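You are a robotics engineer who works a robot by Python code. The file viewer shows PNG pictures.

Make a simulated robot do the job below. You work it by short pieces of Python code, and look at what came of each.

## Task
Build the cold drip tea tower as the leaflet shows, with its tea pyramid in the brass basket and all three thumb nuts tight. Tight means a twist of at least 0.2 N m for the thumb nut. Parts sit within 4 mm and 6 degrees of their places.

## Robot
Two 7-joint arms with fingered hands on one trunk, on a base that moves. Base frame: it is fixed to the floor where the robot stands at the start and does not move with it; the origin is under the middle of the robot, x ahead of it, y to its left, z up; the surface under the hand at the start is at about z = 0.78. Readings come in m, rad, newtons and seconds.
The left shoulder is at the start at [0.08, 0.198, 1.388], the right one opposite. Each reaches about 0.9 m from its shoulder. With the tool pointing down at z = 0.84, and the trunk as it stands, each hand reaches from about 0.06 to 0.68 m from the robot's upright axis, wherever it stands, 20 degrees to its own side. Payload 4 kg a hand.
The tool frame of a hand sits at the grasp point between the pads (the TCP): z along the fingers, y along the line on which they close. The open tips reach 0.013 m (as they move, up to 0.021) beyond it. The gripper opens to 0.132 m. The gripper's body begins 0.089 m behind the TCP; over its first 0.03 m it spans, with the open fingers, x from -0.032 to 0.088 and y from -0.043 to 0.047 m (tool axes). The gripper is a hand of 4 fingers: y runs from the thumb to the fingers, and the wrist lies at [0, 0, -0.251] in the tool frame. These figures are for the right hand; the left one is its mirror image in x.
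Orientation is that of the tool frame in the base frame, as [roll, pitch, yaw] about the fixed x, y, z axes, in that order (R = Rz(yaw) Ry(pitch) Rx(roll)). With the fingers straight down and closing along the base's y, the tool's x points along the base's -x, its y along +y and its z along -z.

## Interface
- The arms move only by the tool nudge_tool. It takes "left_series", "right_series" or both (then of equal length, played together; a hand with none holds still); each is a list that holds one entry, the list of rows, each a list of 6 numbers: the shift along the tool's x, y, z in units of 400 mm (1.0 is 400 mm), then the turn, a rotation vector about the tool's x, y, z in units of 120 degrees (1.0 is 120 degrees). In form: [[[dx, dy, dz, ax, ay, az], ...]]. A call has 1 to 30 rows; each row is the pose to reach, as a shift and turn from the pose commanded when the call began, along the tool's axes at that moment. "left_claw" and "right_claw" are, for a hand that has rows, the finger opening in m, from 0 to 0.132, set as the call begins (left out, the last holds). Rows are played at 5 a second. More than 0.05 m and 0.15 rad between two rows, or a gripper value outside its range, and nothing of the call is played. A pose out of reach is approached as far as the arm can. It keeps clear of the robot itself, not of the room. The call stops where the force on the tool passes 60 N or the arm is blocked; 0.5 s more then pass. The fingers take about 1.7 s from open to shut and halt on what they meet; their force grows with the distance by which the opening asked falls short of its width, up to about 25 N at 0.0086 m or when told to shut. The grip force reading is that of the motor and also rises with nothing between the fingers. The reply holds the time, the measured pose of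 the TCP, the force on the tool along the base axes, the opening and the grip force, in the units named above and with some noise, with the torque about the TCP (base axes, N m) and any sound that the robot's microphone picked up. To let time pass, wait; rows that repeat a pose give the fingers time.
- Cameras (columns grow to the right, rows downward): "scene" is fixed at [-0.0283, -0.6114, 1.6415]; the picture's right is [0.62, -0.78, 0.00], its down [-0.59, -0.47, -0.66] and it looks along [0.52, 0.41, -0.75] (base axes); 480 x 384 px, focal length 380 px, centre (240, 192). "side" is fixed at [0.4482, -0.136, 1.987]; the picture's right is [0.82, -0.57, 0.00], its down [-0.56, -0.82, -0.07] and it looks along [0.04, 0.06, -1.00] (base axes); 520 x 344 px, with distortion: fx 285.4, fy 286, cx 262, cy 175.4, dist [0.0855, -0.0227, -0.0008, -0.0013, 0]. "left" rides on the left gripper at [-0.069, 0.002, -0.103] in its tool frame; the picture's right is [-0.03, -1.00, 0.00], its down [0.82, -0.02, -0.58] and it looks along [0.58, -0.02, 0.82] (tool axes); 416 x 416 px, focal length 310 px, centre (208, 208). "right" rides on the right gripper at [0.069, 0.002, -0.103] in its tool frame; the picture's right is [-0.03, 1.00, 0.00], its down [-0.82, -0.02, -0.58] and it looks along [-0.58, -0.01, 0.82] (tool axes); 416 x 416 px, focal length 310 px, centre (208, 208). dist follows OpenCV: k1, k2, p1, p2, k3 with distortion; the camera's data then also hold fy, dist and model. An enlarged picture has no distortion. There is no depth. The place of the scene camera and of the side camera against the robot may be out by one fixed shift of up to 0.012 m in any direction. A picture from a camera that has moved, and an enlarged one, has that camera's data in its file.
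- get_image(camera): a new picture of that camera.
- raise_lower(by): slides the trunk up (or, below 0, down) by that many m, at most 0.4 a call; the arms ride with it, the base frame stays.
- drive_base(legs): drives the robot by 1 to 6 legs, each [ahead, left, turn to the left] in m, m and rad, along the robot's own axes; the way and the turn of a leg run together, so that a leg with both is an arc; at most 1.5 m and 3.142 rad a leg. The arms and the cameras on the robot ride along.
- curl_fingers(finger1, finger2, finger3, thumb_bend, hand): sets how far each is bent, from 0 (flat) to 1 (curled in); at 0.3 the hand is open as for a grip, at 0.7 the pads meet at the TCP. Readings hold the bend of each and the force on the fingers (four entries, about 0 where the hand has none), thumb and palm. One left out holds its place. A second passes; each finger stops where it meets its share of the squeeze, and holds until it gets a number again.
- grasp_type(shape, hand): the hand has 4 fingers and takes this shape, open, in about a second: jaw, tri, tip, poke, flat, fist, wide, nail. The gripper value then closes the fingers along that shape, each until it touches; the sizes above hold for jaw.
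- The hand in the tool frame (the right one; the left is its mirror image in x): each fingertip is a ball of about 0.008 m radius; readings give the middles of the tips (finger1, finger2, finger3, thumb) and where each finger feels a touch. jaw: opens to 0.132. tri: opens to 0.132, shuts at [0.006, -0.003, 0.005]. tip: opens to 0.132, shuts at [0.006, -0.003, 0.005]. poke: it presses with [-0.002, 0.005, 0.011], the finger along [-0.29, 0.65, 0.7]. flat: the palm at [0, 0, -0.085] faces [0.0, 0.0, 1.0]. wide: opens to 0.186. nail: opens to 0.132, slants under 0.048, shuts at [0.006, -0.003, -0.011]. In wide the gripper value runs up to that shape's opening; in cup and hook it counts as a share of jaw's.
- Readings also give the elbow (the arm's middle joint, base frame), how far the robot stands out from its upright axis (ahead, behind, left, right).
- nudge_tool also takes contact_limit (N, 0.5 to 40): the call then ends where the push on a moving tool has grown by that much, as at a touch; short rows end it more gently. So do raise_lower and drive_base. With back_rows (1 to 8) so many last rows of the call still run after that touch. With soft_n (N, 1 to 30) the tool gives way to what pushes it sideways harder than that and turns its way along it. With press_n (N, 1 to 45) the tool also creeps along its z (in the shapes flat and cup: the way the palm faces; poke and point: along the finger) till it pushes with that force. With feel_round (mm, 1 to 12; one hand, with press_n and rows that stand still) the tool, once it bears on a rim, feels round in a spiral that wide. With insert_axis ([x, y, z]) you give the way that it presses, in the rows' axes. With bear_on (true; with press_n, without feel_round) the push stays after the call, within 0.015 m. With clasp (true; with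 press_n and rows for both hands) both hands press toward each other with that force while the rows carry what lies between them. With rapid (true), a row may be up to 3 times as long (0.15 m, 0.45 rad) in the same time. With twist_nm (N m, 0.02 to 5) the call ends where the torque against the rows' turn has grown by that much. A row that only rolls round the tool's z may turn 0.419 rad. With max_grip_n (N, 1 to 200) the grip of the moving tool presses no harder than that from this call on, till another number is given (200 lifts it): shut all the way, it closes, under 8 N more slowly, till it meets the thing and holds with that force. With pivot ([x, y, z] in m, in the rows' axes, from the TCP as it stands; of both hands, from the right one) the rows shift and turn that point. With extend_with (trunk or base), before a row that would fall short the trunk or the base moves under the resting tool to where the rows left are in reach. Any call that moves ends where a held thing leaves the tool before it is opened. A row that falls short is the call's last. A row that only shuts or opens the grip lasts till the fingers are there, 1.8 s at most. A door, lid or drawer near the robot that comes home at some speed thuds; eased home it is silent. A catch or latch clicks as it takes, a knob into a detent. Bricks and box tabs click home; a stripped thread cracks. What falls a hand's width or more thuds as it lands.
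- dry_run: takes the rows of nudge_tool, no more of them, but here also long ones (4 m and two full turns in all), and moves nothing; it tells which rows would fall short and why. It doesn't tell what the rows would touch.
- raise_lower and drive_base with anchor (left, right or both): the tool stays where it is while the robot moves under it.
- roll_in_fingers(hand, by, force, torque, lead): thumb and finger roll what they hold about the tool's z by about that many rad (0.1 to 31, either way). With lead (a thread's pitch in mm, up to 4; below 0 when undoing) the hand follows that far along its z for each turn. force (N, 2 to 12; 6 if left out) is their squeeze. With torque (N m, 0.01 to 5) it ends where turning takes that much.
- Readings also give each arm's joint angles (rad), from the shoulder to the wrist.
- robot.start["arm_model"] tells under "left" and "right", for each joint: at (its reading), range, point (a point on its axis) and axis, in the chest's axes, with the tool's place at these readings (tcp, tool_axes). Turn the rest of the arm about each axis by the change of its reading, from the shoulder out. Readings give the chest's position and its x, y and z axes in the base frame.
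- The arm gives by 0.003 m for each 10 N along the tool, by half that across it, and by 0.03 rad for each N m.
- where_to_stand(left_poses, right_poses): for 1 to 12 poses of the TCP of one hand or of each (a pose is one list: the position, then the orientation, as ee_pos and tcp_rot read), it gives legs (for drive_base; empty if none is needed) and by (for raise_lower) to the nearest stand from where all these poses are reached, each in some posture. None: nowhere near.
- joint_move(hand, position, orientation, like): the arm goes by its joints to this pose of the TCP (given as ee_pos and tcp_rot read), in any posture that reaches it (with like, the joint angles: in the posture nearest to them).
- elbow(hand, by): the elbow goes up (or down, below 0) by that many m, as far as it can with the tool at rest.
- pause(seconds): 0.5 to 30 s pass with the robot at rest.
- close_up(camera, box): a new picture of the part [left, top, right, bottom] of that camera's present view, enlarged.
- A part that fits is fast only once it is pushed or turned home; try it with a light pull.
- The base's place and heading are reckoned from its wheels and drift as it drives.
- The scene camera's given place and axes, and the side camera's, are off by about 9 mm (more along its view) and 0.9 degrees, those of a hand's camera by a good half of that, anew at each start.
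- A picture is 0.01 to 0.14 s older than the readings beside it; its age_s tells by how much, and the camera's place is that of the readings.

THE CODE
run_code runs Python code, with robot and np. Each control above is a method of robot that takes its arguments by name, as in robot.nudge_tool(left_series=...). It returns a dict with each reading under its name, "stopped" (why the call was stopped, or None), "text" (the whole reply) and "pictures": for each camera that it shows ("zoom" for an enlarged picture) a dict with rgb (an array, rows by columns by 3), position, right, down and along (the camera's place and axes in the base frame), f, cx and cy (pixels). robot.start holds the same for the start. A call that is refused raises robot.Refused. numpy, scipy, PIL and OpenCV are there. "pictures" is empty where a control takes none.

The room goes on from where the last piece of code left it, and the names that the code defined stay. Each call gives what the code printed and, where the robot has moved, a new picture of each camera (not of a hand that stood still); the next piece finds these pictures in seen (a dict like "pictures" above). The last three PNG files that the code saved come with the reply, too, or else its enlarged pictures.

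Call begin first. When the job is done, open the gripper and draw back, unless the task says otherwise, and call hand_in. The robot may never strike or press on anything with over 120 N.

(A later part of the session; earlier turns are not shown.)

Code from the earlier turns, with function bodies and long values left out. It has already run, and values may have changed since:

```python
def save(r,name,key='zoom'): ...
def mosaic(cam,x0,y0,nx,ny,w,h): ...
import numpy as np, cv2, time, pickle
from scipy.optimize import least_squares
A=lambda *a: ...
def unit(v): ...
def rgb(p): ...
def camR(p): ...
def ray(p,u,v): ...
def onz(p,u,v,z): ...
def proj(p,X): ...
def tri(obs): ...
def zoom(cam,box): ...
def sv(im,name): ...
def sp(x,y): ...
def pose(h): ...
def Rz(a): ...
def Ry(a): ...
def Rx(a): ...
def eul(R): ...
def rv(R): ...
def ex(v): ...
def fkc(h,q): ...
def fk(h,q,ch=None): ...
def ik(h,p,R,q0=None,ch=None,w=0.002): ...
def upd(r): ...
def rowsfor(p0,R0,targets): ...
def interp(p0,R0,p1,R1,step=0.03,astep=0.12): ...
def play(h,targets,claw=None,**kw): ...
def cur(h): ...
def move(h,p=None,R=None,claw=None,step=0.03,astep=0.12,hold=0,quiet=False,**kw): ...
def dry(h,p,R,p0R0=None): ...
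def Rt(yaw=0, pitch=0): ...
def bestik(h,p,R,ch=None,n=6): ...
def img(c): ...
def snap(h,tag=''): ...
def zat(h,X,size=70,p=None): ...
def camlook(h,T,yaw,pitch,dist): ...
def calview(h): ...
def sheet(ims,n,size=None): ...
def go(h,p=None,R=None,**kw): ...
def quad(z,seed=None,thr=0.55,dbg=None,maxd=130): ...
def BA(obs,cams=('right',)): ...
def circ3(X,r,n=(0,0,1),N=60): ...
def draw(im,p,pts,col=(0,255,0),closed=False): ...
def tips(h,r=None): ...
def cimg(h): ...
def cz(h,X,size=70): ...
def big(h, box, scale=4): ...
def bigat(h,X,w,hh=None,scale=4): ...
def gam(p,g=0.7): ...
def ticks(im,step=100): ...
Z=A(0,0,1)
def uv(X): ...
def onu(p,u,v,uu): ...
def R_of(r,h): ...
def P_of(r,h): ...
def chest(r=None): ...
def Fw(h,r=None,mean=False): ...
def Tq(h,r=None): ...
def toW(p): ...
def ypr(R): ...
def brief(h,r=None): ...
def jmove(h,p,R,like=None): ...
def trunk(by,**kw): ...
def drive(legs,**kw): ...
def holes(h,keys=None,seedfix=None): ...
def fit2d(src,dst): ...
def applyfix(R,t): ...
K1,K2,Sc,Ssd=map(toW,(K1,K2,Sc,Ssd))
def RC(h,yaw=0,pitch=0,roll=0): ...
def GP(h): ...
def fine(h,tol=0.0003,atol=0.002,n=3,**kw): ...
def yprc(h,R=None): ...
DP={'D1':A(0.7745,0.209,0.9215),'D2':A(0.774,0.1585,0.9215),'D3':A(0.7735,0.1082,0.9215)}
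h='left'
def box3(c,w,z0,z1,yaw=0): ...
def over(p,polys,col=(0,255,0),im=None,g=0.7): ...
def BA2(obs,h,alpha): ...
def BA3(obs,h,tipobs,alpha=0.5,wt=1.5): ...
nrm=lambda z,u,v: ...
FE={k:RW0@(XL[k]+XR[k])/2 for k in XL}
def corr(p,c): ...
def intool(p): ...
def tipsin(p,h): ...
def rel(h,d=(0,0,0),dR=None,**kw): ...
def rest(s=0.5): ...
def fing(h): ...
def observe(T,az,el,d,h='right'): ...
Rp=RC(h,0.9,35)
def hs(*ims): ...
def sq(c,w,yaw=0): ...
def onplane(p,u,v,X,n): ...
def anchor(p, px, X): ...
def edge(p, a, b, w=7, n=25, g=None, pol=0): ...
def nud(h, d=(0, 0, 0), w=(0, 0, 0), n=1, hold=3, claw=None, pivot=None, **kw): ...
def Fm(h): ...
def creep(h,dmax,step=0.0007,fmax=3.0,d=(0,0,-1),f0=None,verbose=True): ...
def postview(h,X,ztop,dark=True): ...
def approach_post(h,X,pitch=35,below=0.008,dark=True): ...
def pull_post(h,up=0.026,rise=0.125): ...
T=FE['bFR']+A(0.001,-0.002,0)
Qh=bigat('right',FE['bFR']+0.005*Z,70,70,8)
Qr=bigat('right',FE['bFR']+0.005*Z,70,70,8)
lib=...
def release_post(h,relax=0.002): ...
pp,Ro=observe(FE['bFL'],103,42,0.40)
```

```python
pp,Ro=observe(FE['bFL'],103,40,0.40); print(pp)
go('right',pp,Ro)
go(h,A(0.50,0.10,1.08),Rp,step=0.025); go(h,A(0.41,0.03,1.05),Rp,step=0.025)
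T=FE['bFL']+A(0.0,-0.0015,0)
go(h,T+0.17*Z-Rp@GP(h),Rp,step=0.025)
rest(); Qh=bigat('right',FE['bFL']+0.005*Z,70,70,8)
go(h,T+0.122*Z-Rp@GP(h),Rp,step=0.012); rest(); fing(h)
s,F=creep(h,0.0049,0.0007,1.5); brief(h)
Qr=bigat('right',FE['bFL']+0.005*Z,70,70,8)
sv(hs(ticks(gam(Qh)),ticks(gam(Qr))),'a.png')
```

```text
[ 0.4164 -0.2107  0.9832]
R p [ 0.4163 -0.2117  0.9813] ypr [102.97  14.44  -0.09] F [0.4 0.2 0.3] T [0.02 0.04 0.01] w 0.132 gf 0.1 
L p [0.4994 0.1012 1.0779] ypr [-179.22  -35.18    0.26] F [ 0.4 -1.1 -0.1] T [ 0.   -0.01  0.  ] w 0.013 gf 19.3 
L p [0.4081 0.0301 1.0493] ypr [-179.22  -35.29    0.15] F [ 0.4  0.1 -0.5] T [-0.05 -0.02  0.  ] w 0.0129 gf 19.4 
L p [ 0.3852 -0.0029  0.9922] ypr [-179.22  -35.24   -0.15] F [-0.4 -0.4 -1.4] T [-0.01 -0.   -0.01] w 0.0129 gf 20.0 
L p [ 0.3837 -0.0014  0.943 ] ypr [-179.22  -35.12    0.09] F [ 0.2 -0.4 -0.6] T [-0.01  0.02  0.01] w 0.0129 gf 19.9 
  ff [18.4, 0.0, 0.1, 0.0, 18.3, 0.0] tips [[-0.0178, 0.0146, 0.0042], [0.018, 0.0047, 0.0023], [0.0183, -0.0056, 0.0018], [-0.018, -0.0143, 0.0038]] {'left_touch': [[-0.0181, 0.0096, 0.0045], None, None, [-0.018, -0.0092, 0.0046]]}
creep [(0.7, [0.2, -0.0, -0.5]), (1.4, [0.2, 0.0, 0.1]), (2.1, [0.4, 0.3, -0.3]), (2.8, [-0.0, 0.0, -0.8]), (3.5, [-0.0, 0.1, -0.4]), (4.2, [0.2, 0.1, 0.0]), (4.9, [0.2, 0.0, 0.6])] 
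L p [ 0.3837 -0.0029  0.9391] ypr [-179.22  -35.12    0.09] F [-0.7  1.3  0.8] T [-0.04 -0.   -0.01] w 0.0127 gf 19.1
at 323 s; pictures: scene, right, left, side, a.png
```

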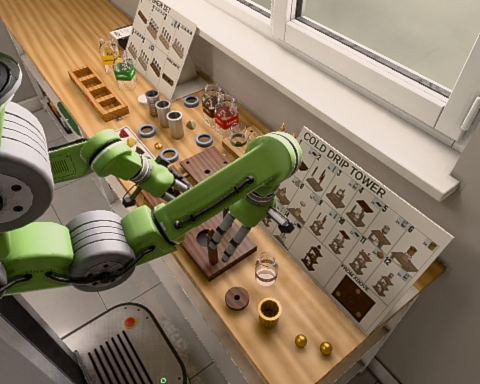

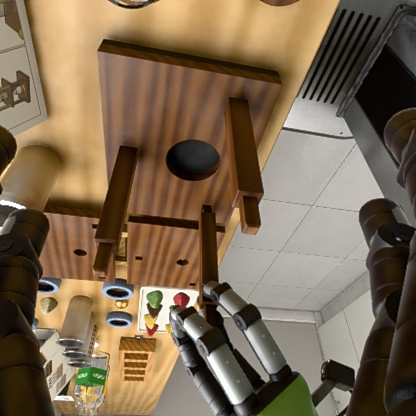

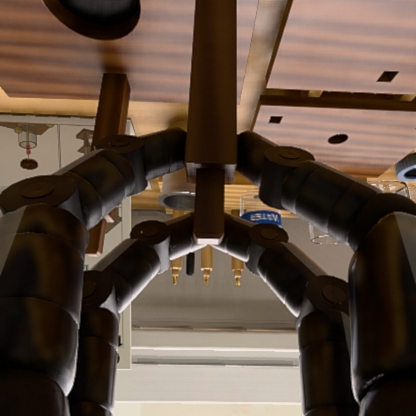

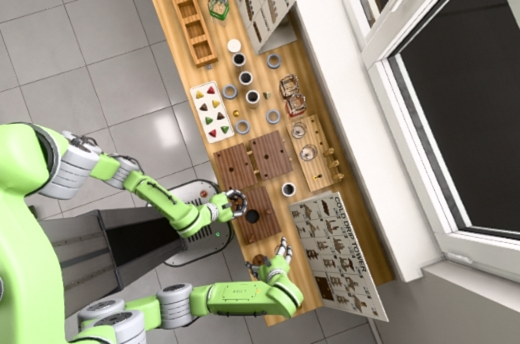

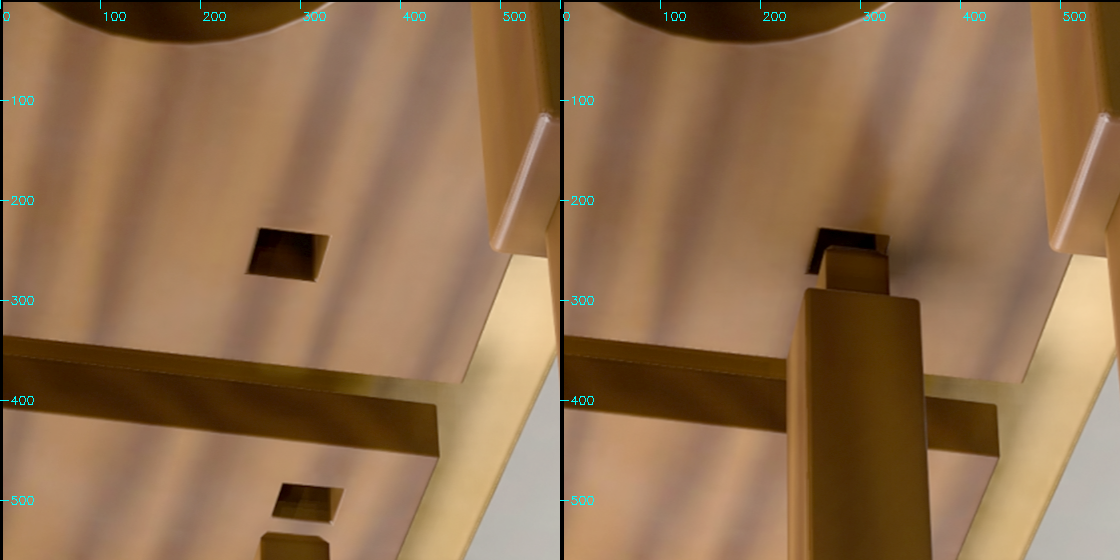

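```python
X=FE['bFL']
hc=np.mean([onz(Qr,*px,X[2]) for px in [(258,228),(330,235),(316,282),(246,273)]],0)
tn=np.mean([onz(Qr,*px,X[2]) for px in [(270,246),(323,252)]],0)+A(0,0.0042,0)
print(tn-hc)
nud(h,[0,0,0.0015]); nud(h,(hc-tn)*A(1,1,0),n=2)
s,F=creep(h,0.017,0.001,4); brief(h)
Qr=bigat('right',FE['bFL']+0.005*Z,70,70,8)
sv(hs(ticks(gam(Qr))),'a.png')
```

```text
[-0.0011  0.0026  0.    ]
creep [(1.0, [-0.4, 0.1, -0.2]), (2.0, [-0.1, 0.2, -0.6]), (3.0, [-0.0, -0.4, -0.4]), (4.0, [-0.2, -0.0, -0.3]), (5.0, [0.2, 0.2, -0.2]), (6.0, [0.3, -0.1, -0.4]), (7.0, [-0.1, 0.2, -0.5]), (8.0, [-0.2, 0.0, -0.1]), (9.0, [0.1, 0.0, -0.1]), (10.0, [-0.1, 0.0, -0.2]), (11.0, [-0.3, -0.0, -0.3]), (12.0, [-0.0, 0.2, -0.7]), (13.0, [-0.3, 0.1, -0.6]), (14.0, [-0.3, 0.1, -0.3]), (15.0, [-0.3, 0.1, 0.5]), (16.0, [0.3, 0.2, 3.3]), (17.0, [0.3, 0.7, 3.9])] 
L p [ 0.3845 -0.0042  0.9258] ypr [-179.22  -35.12    0.09] F [0.6 0.2 3.6] T [ 0.07  0.08 -0.02] w 0.0126 gf 19.1
at 342 s; pictures: scene, left, side, a.png
```

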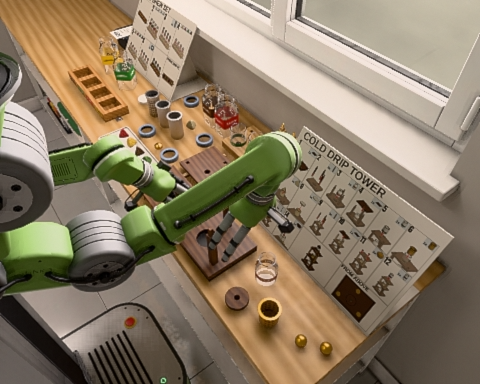

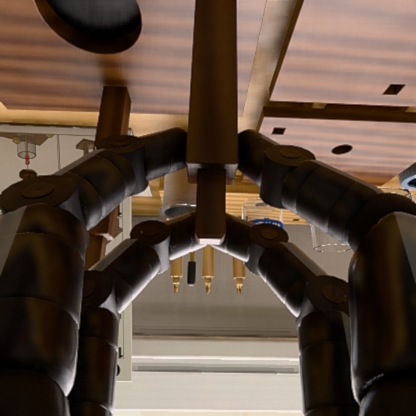

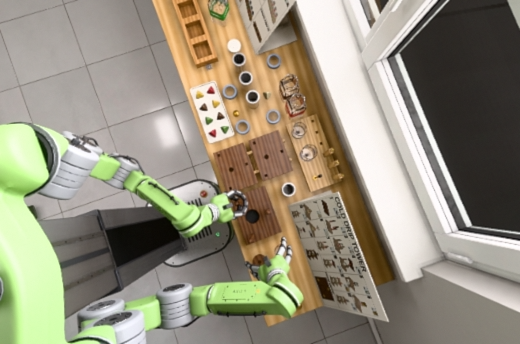

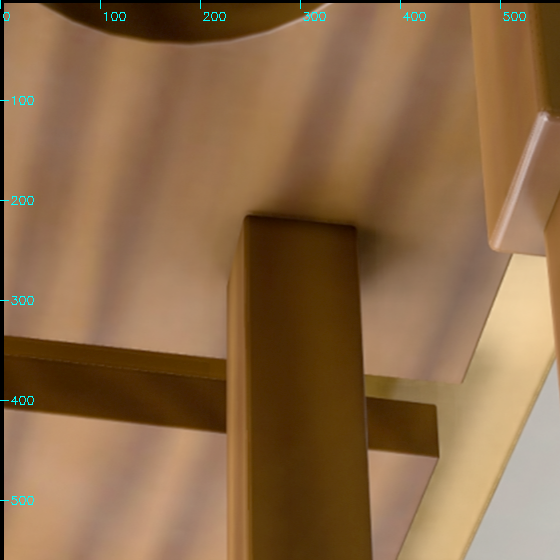

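```python
release_post(h,0.0015)
go(h,[0.40,0.10,1.02],RC(h,0,30),quiet=True); go(h,[0.50,0.22,0.98],RC(h,0,10))
go('right',[0.43,-0.28,0.985],RC('right',80,10))
trunk(0.05)
go('right',[0.42,-0.32,0.99],RC('right',30,0),quiet=True)
go('right',[0.37,-0.30,0.94],RC('right',0,0)); rest()
M1=big('right',[20,20,400,260],3.5)
go('right',[0.43,-0.42,0.95],RC('right',75,0)); rest()
M2=big('right',[40,0,400,300],3.5)
sv(ticks(gam(M1,0.8)),'a.png'); sv(ticks(gam(M2,0.8)),'b.png')
```

```text
L p [ 0.3585 -0.0058  0.9864] ypr [-179.22  -35.12    0.21] F [ 0.5  0.3 -0.3] T [-0.    0.02 -0.04] w 0.0364 gf 0.0 
L p [0.5013 0.221  0.9786] ypr [-179.68  -10.14    0.03] F [-0.4 -0.1  0.2] T [0.   0.   0.03] w 0.0364 gf 0.0 
R p [ 0.4297 -0.2808  0.9847] ypr [79.88 10.14 -0.21] F [-0.3 -0.2  0.5] T [-0.03 -0.01  0.02] w 0.132 gf 0.0 
chest [ 0.0033 -0.0019  1.4067] None
R p [ 0.3708 -0.3013  0.9413] ypr [-0.06 -0.17  0.15] F [ 0.2 -0.6  0. ] T [ 0.   -0.02 -0.02] w 0.132 gf 0.0 
R p [ 0.4296 -0.421   0.9521] ypr [74.78 -0.    0.09] F [0.  0.2 0. ] T [-0.02  0.05 -0.03] w 0.132 gf 0.1
at 361 s; pictures: scene, right, left, side, a.png, b.png
```

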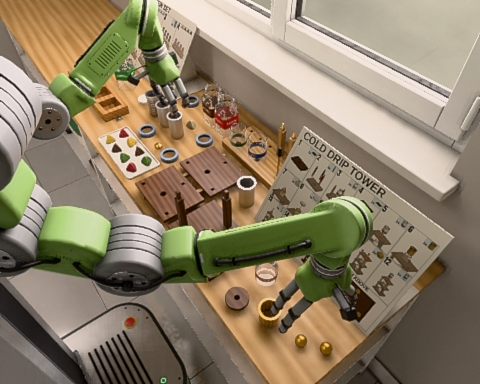

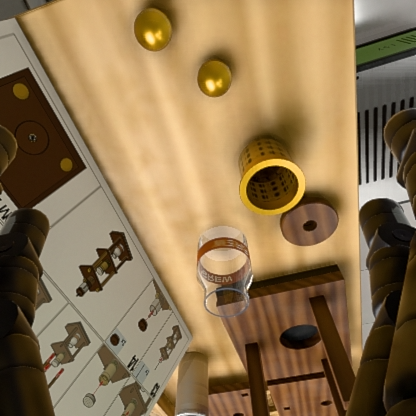

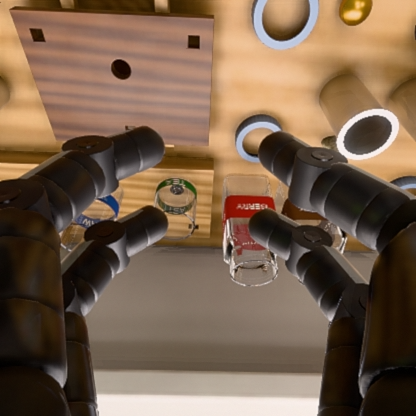

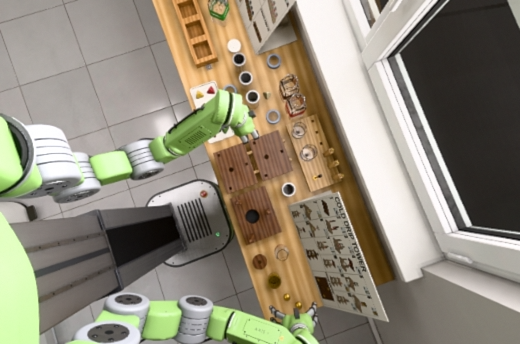

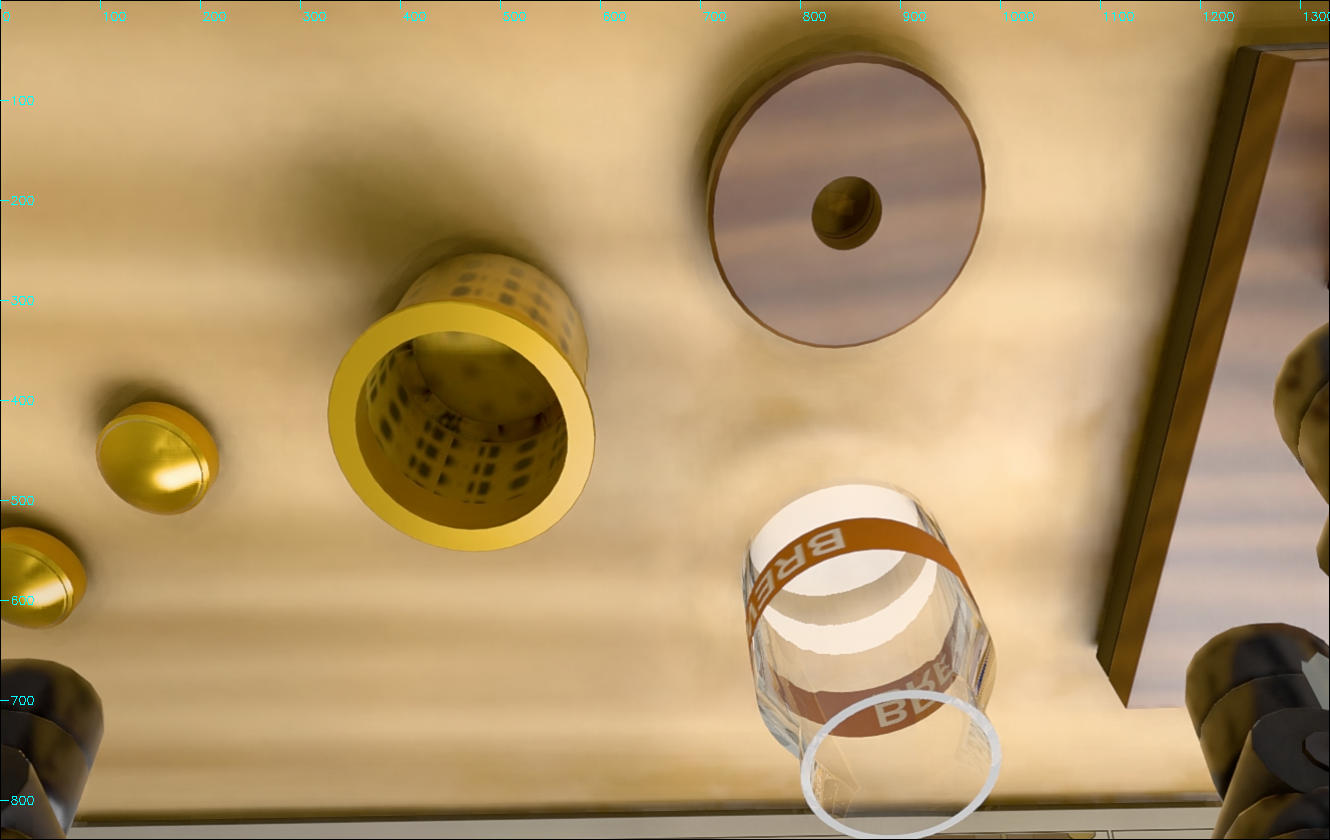

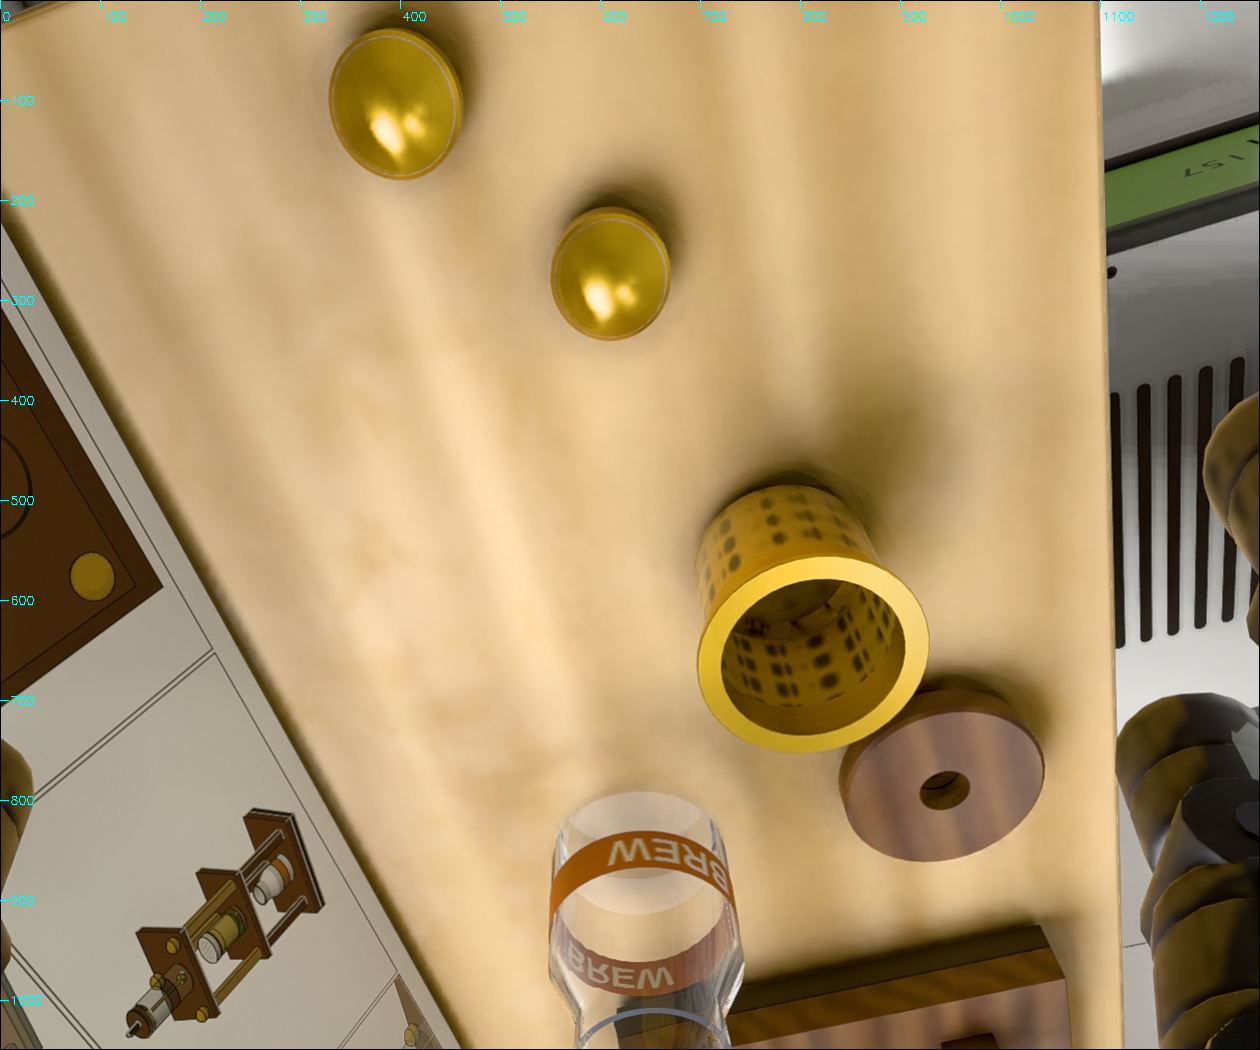

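```python
lib=r'''
def fitcirc(obs,x0,fix=None):
    # obs: [(pic,[(u,v),..])]; x=(cx,cy,z,r); fix: dict index->value
    fix=fix or {}
    def full(x):
        x=list(x)
        for i in sorted(fix): x.insert(i,fix[i])
        return A(x)
    def f(x):
        x=full(x); return np.array([np.linalg.norm(onz(p,*q,x[2])[:2]-x[:2])-x[3] for p,qs in obs for q in qs])*1000
    s=least_squares(f,[v for i,v in enumerate(x0) if i not in fix],x_scale=0.001); return full(s.x),np.abs(f(s.x)).max().round(2)
'''
open('lib14.py','w').write(lib); exec(lib)
print('carafe rim',fitcirc([(M1,[(801,775),(1001,758),(905,689),(833,714),(975,805)]),(M2,[(655,1008),(600,1023),(710,1022)]),(Ssd,[(135,973),(191,973),(163,945),(163,1001)])],[0.465,-0.26,0.87,0.02]))
print('carafe band low',fitcirc([(M1,[(866,518),(790,541),(930,535)]),(M2,[(645,831),(580,850),(710,858)])],[0.465,-0.26,0.8,0.025]))
print('basket rim',fitcirc([(M1,[(328,415),(595,437),(455,301),(480,551)]),(M2,[(697,660),(929,637),(820,556),(805,753)])],[0.4,-0.34,0.84,0.02]))
print('basket in',fitcirc([(M1,[(356,418),(567,438),(460,331),(473,529)]),(M2,[(721,660),(905,640),(820,579),(805,736)])],[0.4,-0.34,0.84,0.02]))
print('basket bot',fitcirc([(M1,[(490,253),(430,273),(555,282)]),(M2,[(790,485),(730,504),(845,508)])],[0.4,-0.34,0.783,0.02],{2:0.783}))
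print('lid',fitcirc([(M1,[(713,215),(983,187),(862,62),(835,346)]),(M2,[(845,785),(1044,770),(960,712),(930,861)])],[0.37,-0.26,0.8,0.03]))
print('lid hole',fitcirc([(M1,[(811,215),(882,210),(850,176),(843,250)]),(M2,[(919,790),(970,788),(945,771),(943,810)])],[0.37,-0.26,0.8,0.008]))
print('nut1',fitcirc([(M1,[(97,455),(210,475),(148,415),(165,514)]),(M2,[(552,275),(669,278),(610,217),(610,339)])],[0.42,-0.43,0.8,0.015]))
print('nut2',fitcirc([(M1,[(77,588),(15,538),(38,628)]),(M2,[(331,100),(460,108),(390,31),(400,178)])],[0.45,-0.47,0.8,0.015]))
print('table', tri([(M1,1097,657),(M2,617,1008)]), onz(M2,1100,100,0.785), onz(M2,1120,1000,0.785))
for px in [(745,575),(995,670)]: 
    o,d=ray(M1,*px); print('side ray dist',np.cross(d,Z)@(A(0.4635,-0.2605,0)-o)/np.linalg.norm(np.cross(d,Z)))
print('recess',fitcirc([(Sc,[(185,793),(272,790),(228,757),(228,828)])],[0.39,-0.07,0.8088,0.027],{2:0.8088}))
```

```text
carafe rim (array([ 0.4606, -0.2492,  0.8674,  0.0208]), np.float64(1.61))
carafe band low (array([ 0.4606, -0.2487,  0.8076,  0.0276]), np.float64(1.68))
basket rim (array([ 0.3963, -0.337 ,  0.8356,  0.0267]), np.float64(0.33))
basket in (array([ 0.3963, -0.337 ,  0.836 ,  0.0212]), np.float64(0.4))
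basket bot (array([ 0.396 , -0.3368,  0.783 ,  0.0214]), np.float64(0.48))
lid (array([ 0.3654, -0.2567,  0.7991,  0.0284]), np.float64(1.06))
lid hole (array([ 0.3651, -0.257 ,  0.7999,  0.0074]), np.float64(0.42))
nut1 (array([ 0.4191, -0.4218,  0.7947,  0.0131]), np.float64(0.44))
nut2 (array([ 0.452 , -0.4668,  0.7932,  0.0134]), np.float64(0.54))
table (array([ 0.4898, -0.176 ,  0.7857]), [0.0014, 0.0014]) [ 0.3101 -0.4234  0.785 ] [ 0.3124 -0.1254  0.785 ]
side ray dist -0.01518092441282027
side ray dist 0.03696967883427828
recess (array([ 0.3997, -0.0744,  0.8088,  0.0289]), np.float64(0.14))
at 361 s; pictures: none, as the robot has not moved
```

```python
h='right'
CAR=A(0.4606,-0.249,0.8674)
go(h,[0.44,-0.33,0.96],RC(h,30,0),quiet=True)
go(h,CAR+0.03*Z,RC(h,0,0),claw=0.05); rest(1.0)
Q=big(h,[40,60,380,290],3.5)
pol=[circ3(CAR,0.0208),circ3(CAR-0.06*Z,0.026)]+[circ3(T_,0.008,T_-Q['position']) for T_ in tipsin(Q,h)]
sv(ticks(over(Q,pol,g=0.6)),'a.png'); fing(h)
```

```text
R p [ 0.4606 -0.2484  0.8976] ypr [-0.23 -0.34 -0.26] F [0.1 1.2 0.2] T [-0.    0.04  0.  ] w 0.057 gf 0.1 
  ff [0.0, 0.0, 0.1, 0.0, 0.1, 0.1] tips [[0.0184, 0.0316, 0.0049], [-0.0182, 0.032, 0.0049], [-0.0174, -0.0318, 0.0047], [0.0183, -0.033, 0.0066]] {}
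at 365 s; pictures: scene, right, side, a.png
```

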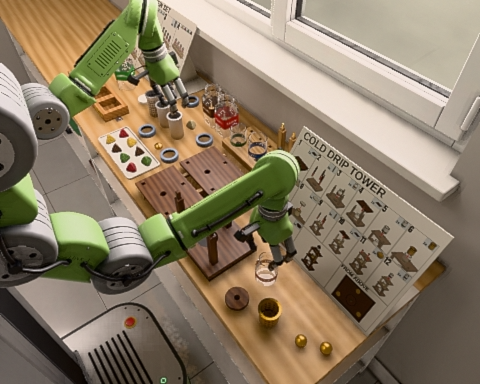

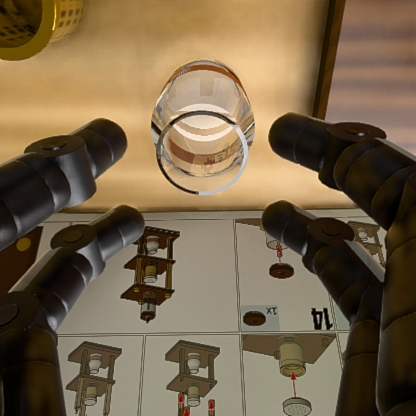

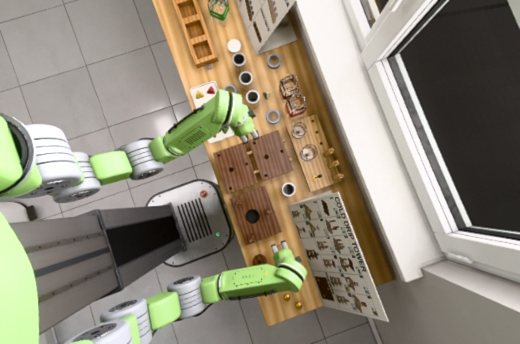

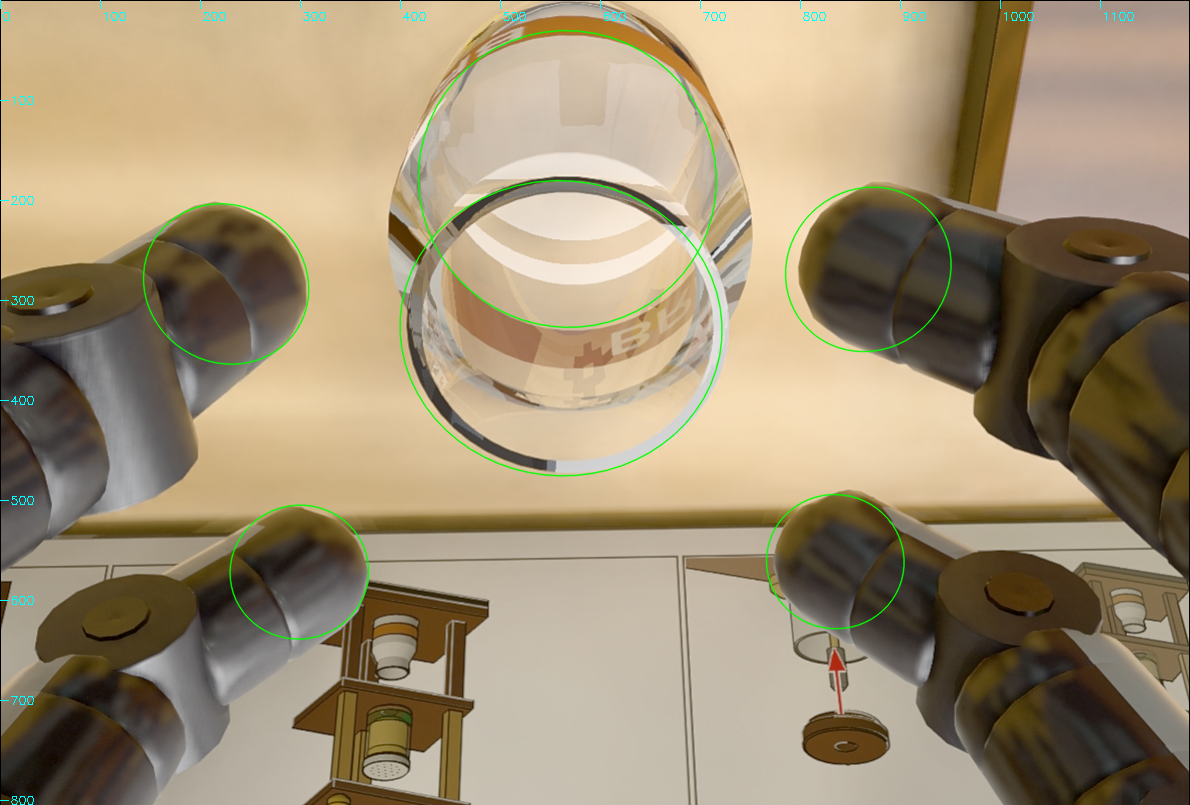

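```python
r=rel(h,[-0.0003,0.0003,-0.034],step=0.008,contact_limit=3)
r=move(h,claw=0.015,hold=5,max_grip_n=12); fing(h)
r=rel(h,[0,0,0.015],step=0.005); rest(1); print(Fm(h)); fing(h)
Q=big(h,[90,40,330,290],3.5); sv(ticks(gam(Q,0.6)),'a.png')
```

```text
R p [ 0.4592 -0.2486  0.8644] ypr [-0.12 -0.34 -0.03] F [-0.7  0.2  0.4] T [-0.02  0.    0.01] w 0.0492 gf 0.0 
R p [ 0.4591 -0.2487  0.8642] ypr [-0.17 -0.34 -0.15] F [-0.2 -0.3 -0.5] T [-0.01 -0.01 -0.01] w 0.0238 gf 8.2 
  ff [5.9, 5.8, 6.1, 0.1, 5.3, 0.0] tips [[0.0174, 0.017, 0.0037], [-0.0178, 0.0182, 0.0041], [-0.0176, -0.0184, 0.0035], [0.0196, -0.018, 0.0047]] {'right_touch': [[0.0154, 0.0127, 0.0044], [-0.0139, 0.0136, 0.0041], [-0.015, -0.0133, 0.0041], [0.0138, -0.0128, 0.0045]]}
R p [ 0.4606 -0.2499  0.8786] ypr [-0.17 -0.34 -0.21] F [ 0.1  0.7 -1.2] T [ 0.   -0.02  0.  ] w 0.0229 gf 12.0 
[-0.0025  0.0097 -0.89  ]
  ff [9.0, 9.1, 9.9, 0.1, 8.7, 0.0] tips [[0.0174, 0.017, 0.0037], [-0.0178, 0.0182, 0.0041], [-0.0176, -0.0184, 0.0035], [0.0196, -0.0158, 0.0043]] {'right_touch': [[0.0152, 0.0128, 0.0032], [-0.0141, 0.0154, 0.005], [-0.0156, -0.0132, 0.0041], [0.015, -0.0133, 0.0038]]}
at 371 s; pictures: scene, right, side, a.png
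```

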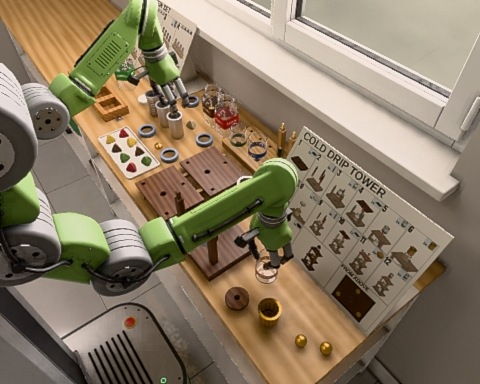

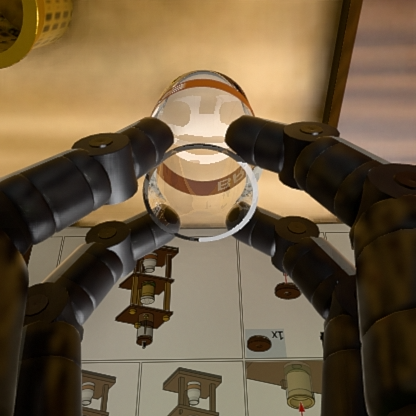

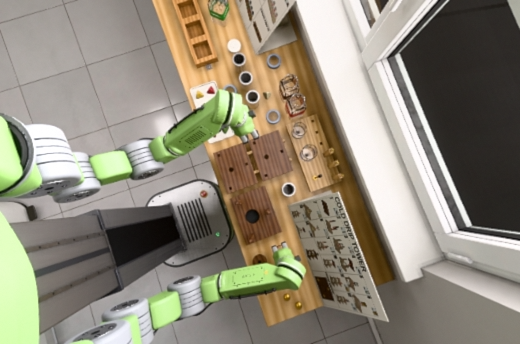

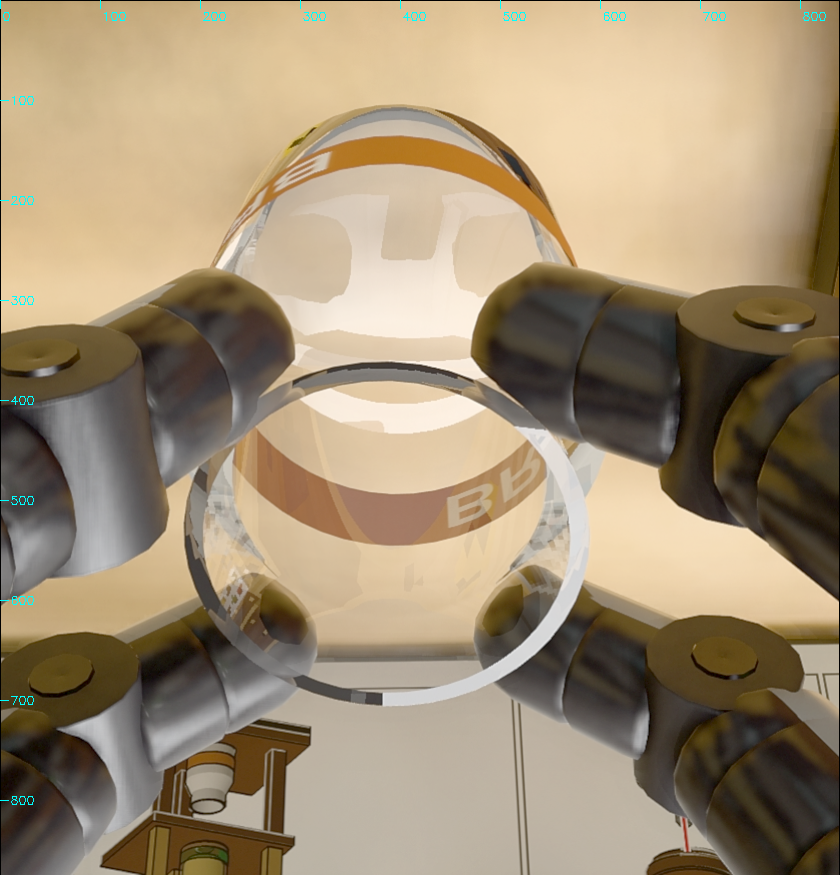

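```python
CEN=A(0.4002,-0.0742,0.8088)
go(h,[0.4603,-0.2487,0.985],RC(h,0,0),step=0.02)
go(h,[0.455,-0.155,0.985],step=0.02,quiet=True); go(h,[0.4208,-0.11,0.985],step=0.015,quiet=True); go(h,[CEN[0],CEN[1],0.985],step=0.015); rest()
Q=big(h,[60,0,360,260],3.5)
pol=[circ3(CEN,0.0289)]
for k in ['bB','bFL','bFR']: pol+=box3(FE[k],0.018,0.8088,0.9228,0.45)
sv(ticks(over(Q,pol,g=0.6)),'a.png')
```

```text
R p [ 0.4595 -0.2502  0.9853] ypr [-0.17 -0.34 -0.15] F [-1.2 -0.2  0.3] T [-0.01  0.01  0.02] w 0.0229 gf 12.2 
R p [ 0.4012 -0.0741  0.9865] ypr [-0.12 -0.29 -0.21] F [-0.1 -0.  -0.6] T [-0.01 -0.01 -0.01] w 0.0227 gf 12.3
at 377 s; pictures: scene, right, side, a.png
```

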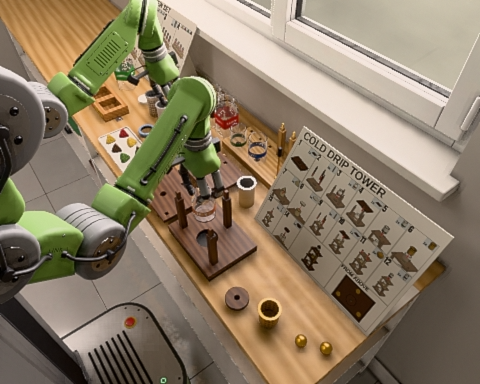

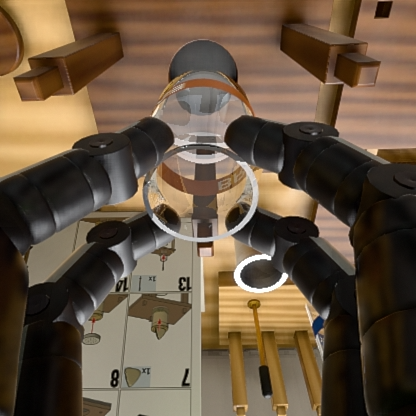

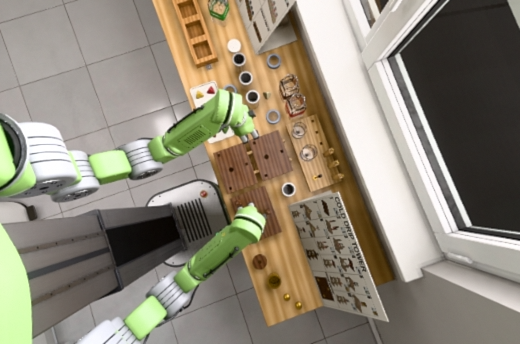

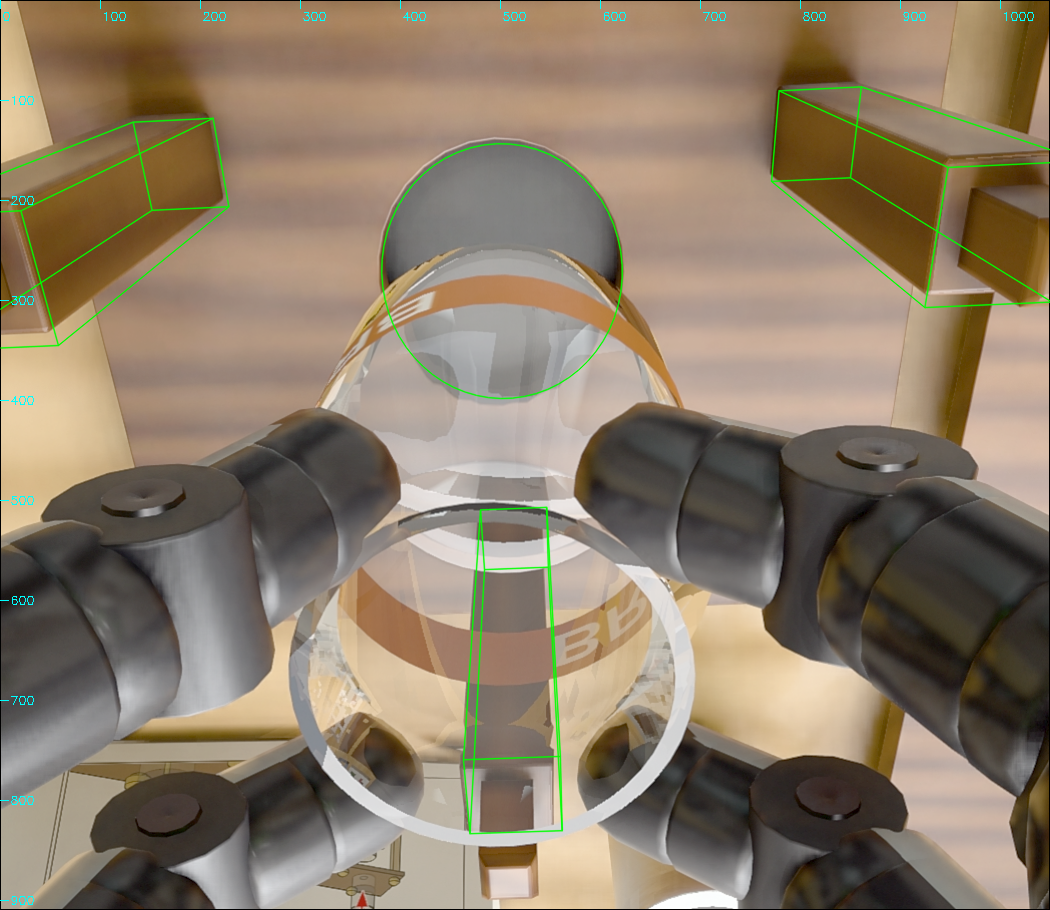

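```python
r=rel(h,[-0.001,0,-0.09],step=0.012,contact_limit=3); rest()
Q0=big(h,[110,40,310,260],3)
r=rel(h,[0,0,-0.017],step=0.004,contact_limit=2.5)
s,F=creep(h,0.012,0.001,1.0); brief(h)
Q=big(h,[110,40,310,260],3)
sv(hs(over(Q0,[circ3(CEN,0.0289)]),over(Q,[circ3(CEN,0.0289)])),'a.png')
```

```text
R p [ 0.3989 -0.0736  0.8957] ypr [ 0.11 -0.4  -0.15] F [ 0.  -0.1 -1. ] T [-0.02 -0.04 -0.02] w 0.0233 gf 11.7 
R p [ 0.3994 -0.0744  0.8862] ypr [-0.12 -0.4  -0.15] F [-0.8 -0.3  0.4] T [ 0.01 -0.01  0.03] w 0.0233 gf 12.3 STOP stopped in row 5 (right hand): the force on the tool changed by as much as was asked; the commanded pose now lies on the row's line, as far along as the tool got
creep [(1.0, [-0.4, 0.2, 1.3])] 
R p [ 0.3983 -0.0745  0.8858] ypr [-0.12 -0.4  -0.03] F [-0.2  0.4  1.3] T [0.07 0.02 0.02] w 0.023 gf 12.0
at 384 s; pictures: scene, right, side, a.png
```

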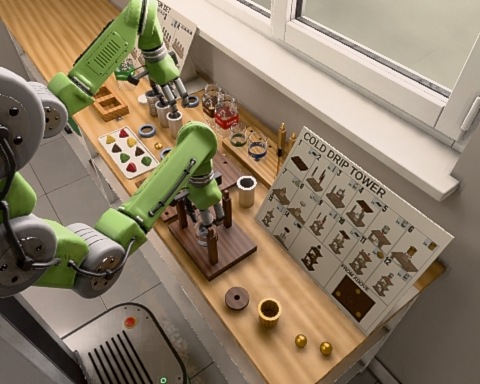

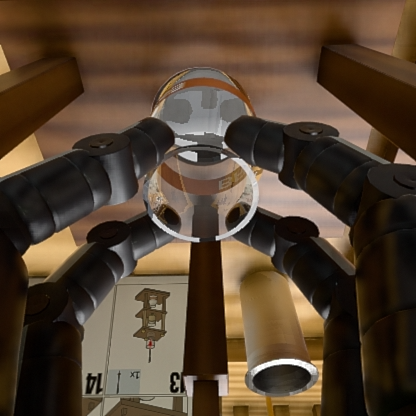

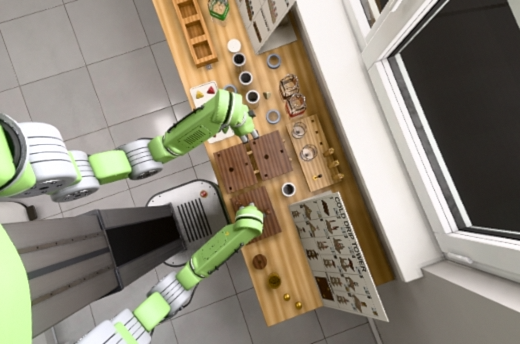

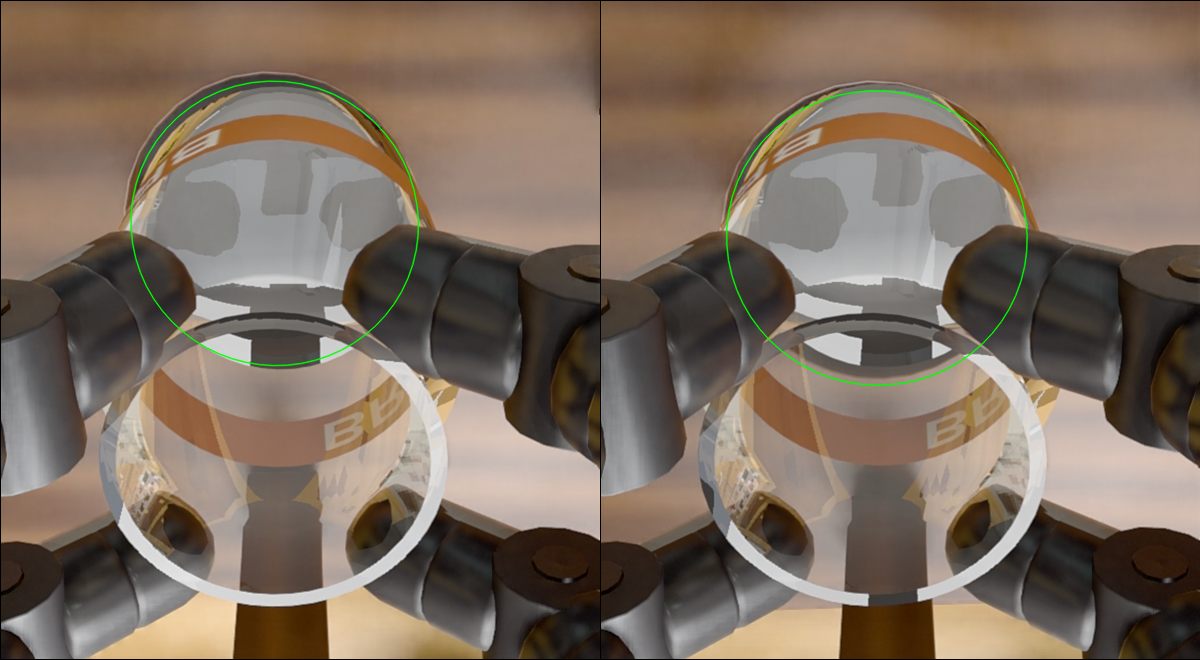

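```python
lib=r'''
def wrench(h,n=10):
    Fs=[];Ts=[]
    for i in range(n):
        r=rest(0.5); Fs.append(Fw(h,r,True)); Ts.append(Tq(h,r))
    return np.mean(Fs,0),np.mean(Ts,0)
'''
open('lib15.py','w').write(lib); exec(lib)
F,Tt=wrench(h,12); print(F,Tt)
Fz=F[2]+0.8; rz=-0.08
print('contact xy',(-(Tt[1]-rz*F[0])/Fz), (Tt[0]+rz*F[1])/Fz)
```

```text
[-0.0889  0.1227  0.7183] [0.0547 0.0079 0.0117]
contact xy -0.0005408747242045232 0.029586637421232506
at 390 s; pictures: scene, side
```

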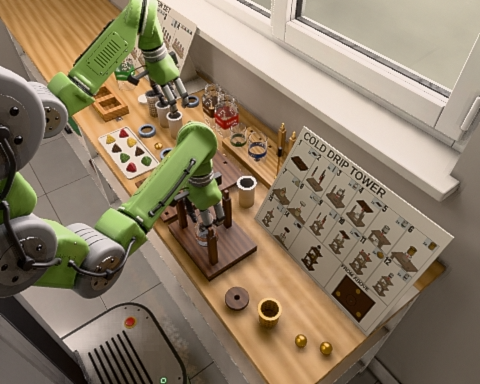

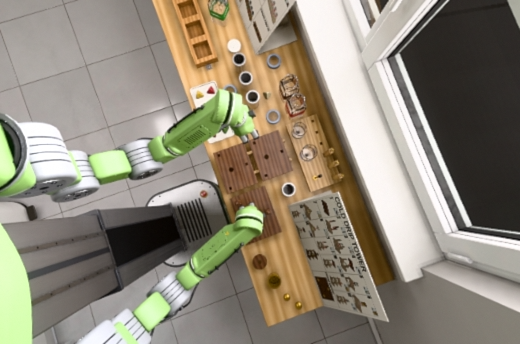

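```python
nud(h,[0,0,0.0015]); nud(h,[0,-0.0018,0])
s,F=creep(h,0.02,0.001,1.0); brief(h)
F,Tt=wrench(h,8); print(F,Tt)
Q=big(h,[110,40,310,260],3)
sv(over(Q,[circ3(CEN,0.0289)]),'a.png')
```

```text
creep [(1.0, [-0.0, 0.3, 0.8]), (2.0, [0.7, 0.6, 3.2])] 
R p [ 0.3991 -0.0768  0.8851] ypr [-0.   -0.17 -0.26] F [ 0.8 -0.1  3.3] T [-0.06 -0.04 -0.01] w 0.0229 gf 12.1 
[0.3679 0.7478 2.9462] [-0.0484 -0.0278  0.0025]
at 400 s; pictures: scene, side, a.png
```

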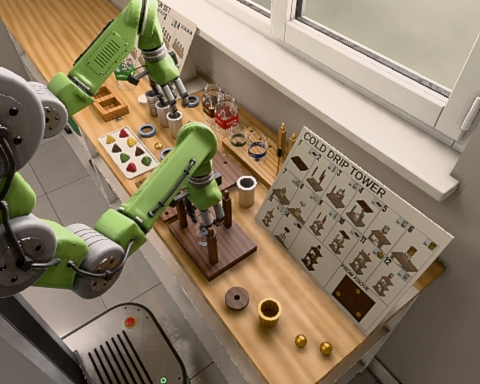

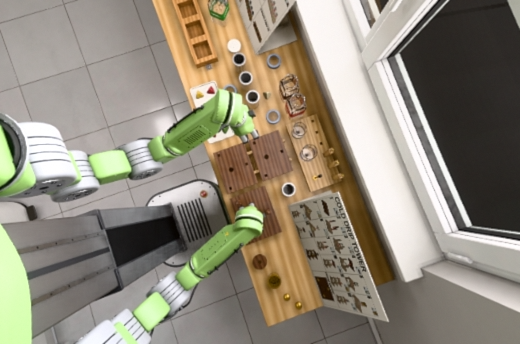

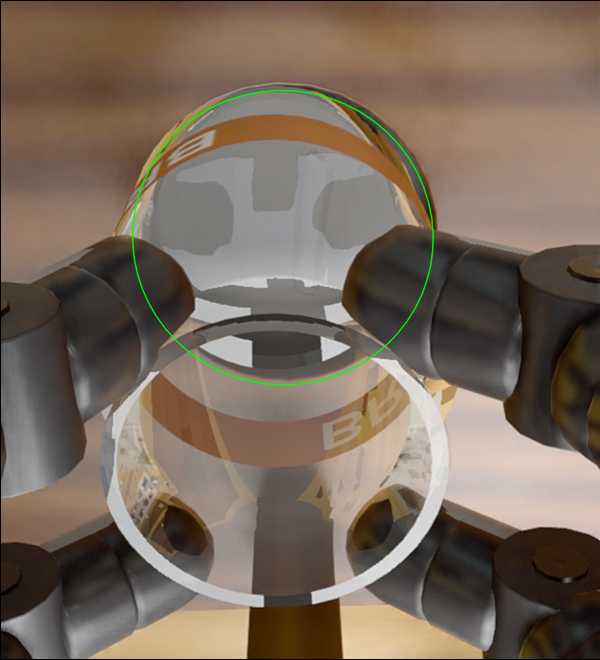

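```python
nud(h,[0,0,0.002]); nud(h,[0,0.0009,0])
s,F=creep(h,0.02,0.001,1.0); brief(h)
F,Tt=wrench(h,8); print(F,Tt)
Q=big(h,[110,40,310,260],3)
sv(over(Q,[circ3(CEN,0.0289)]),'a.png')
```

```text
creep [(1.0, [0.0, 0.0, -0.8]), (2.0, [-0.3, -0.0, -1.0]), (3.0, [-0.1, -0.1, -0.8]), (4.0, [0.3, 0.1, -1.1]), (5.0, [-0.2, -0.1, -0.9]), (6.0, [0.1, -0.0, -0.9]), (7.0, [-0.0, 0.1, -0.8]), (8.0, [0.2, -0.2, -1.1]), (9.0, [0.2, 0.3, -0.7]), (10.0, [-0.1, -0.0, 0.8]), (11.0, [-0.1, -0.5, 3.0])] 
R p [ 0.3987 -0.0763  0.8761] ypr [-0.06 -0.17 -0.03] F [-0.5 -0.9  3.4] T [ 0.02 -0.09 -0.03] w 0.023 gf 12.2 
[-0.1099 -0.4189  3.0375] [ 0.0039 -0.0506 -0.0088]
at 421 s; pictures: scene, right, side, a.png
```

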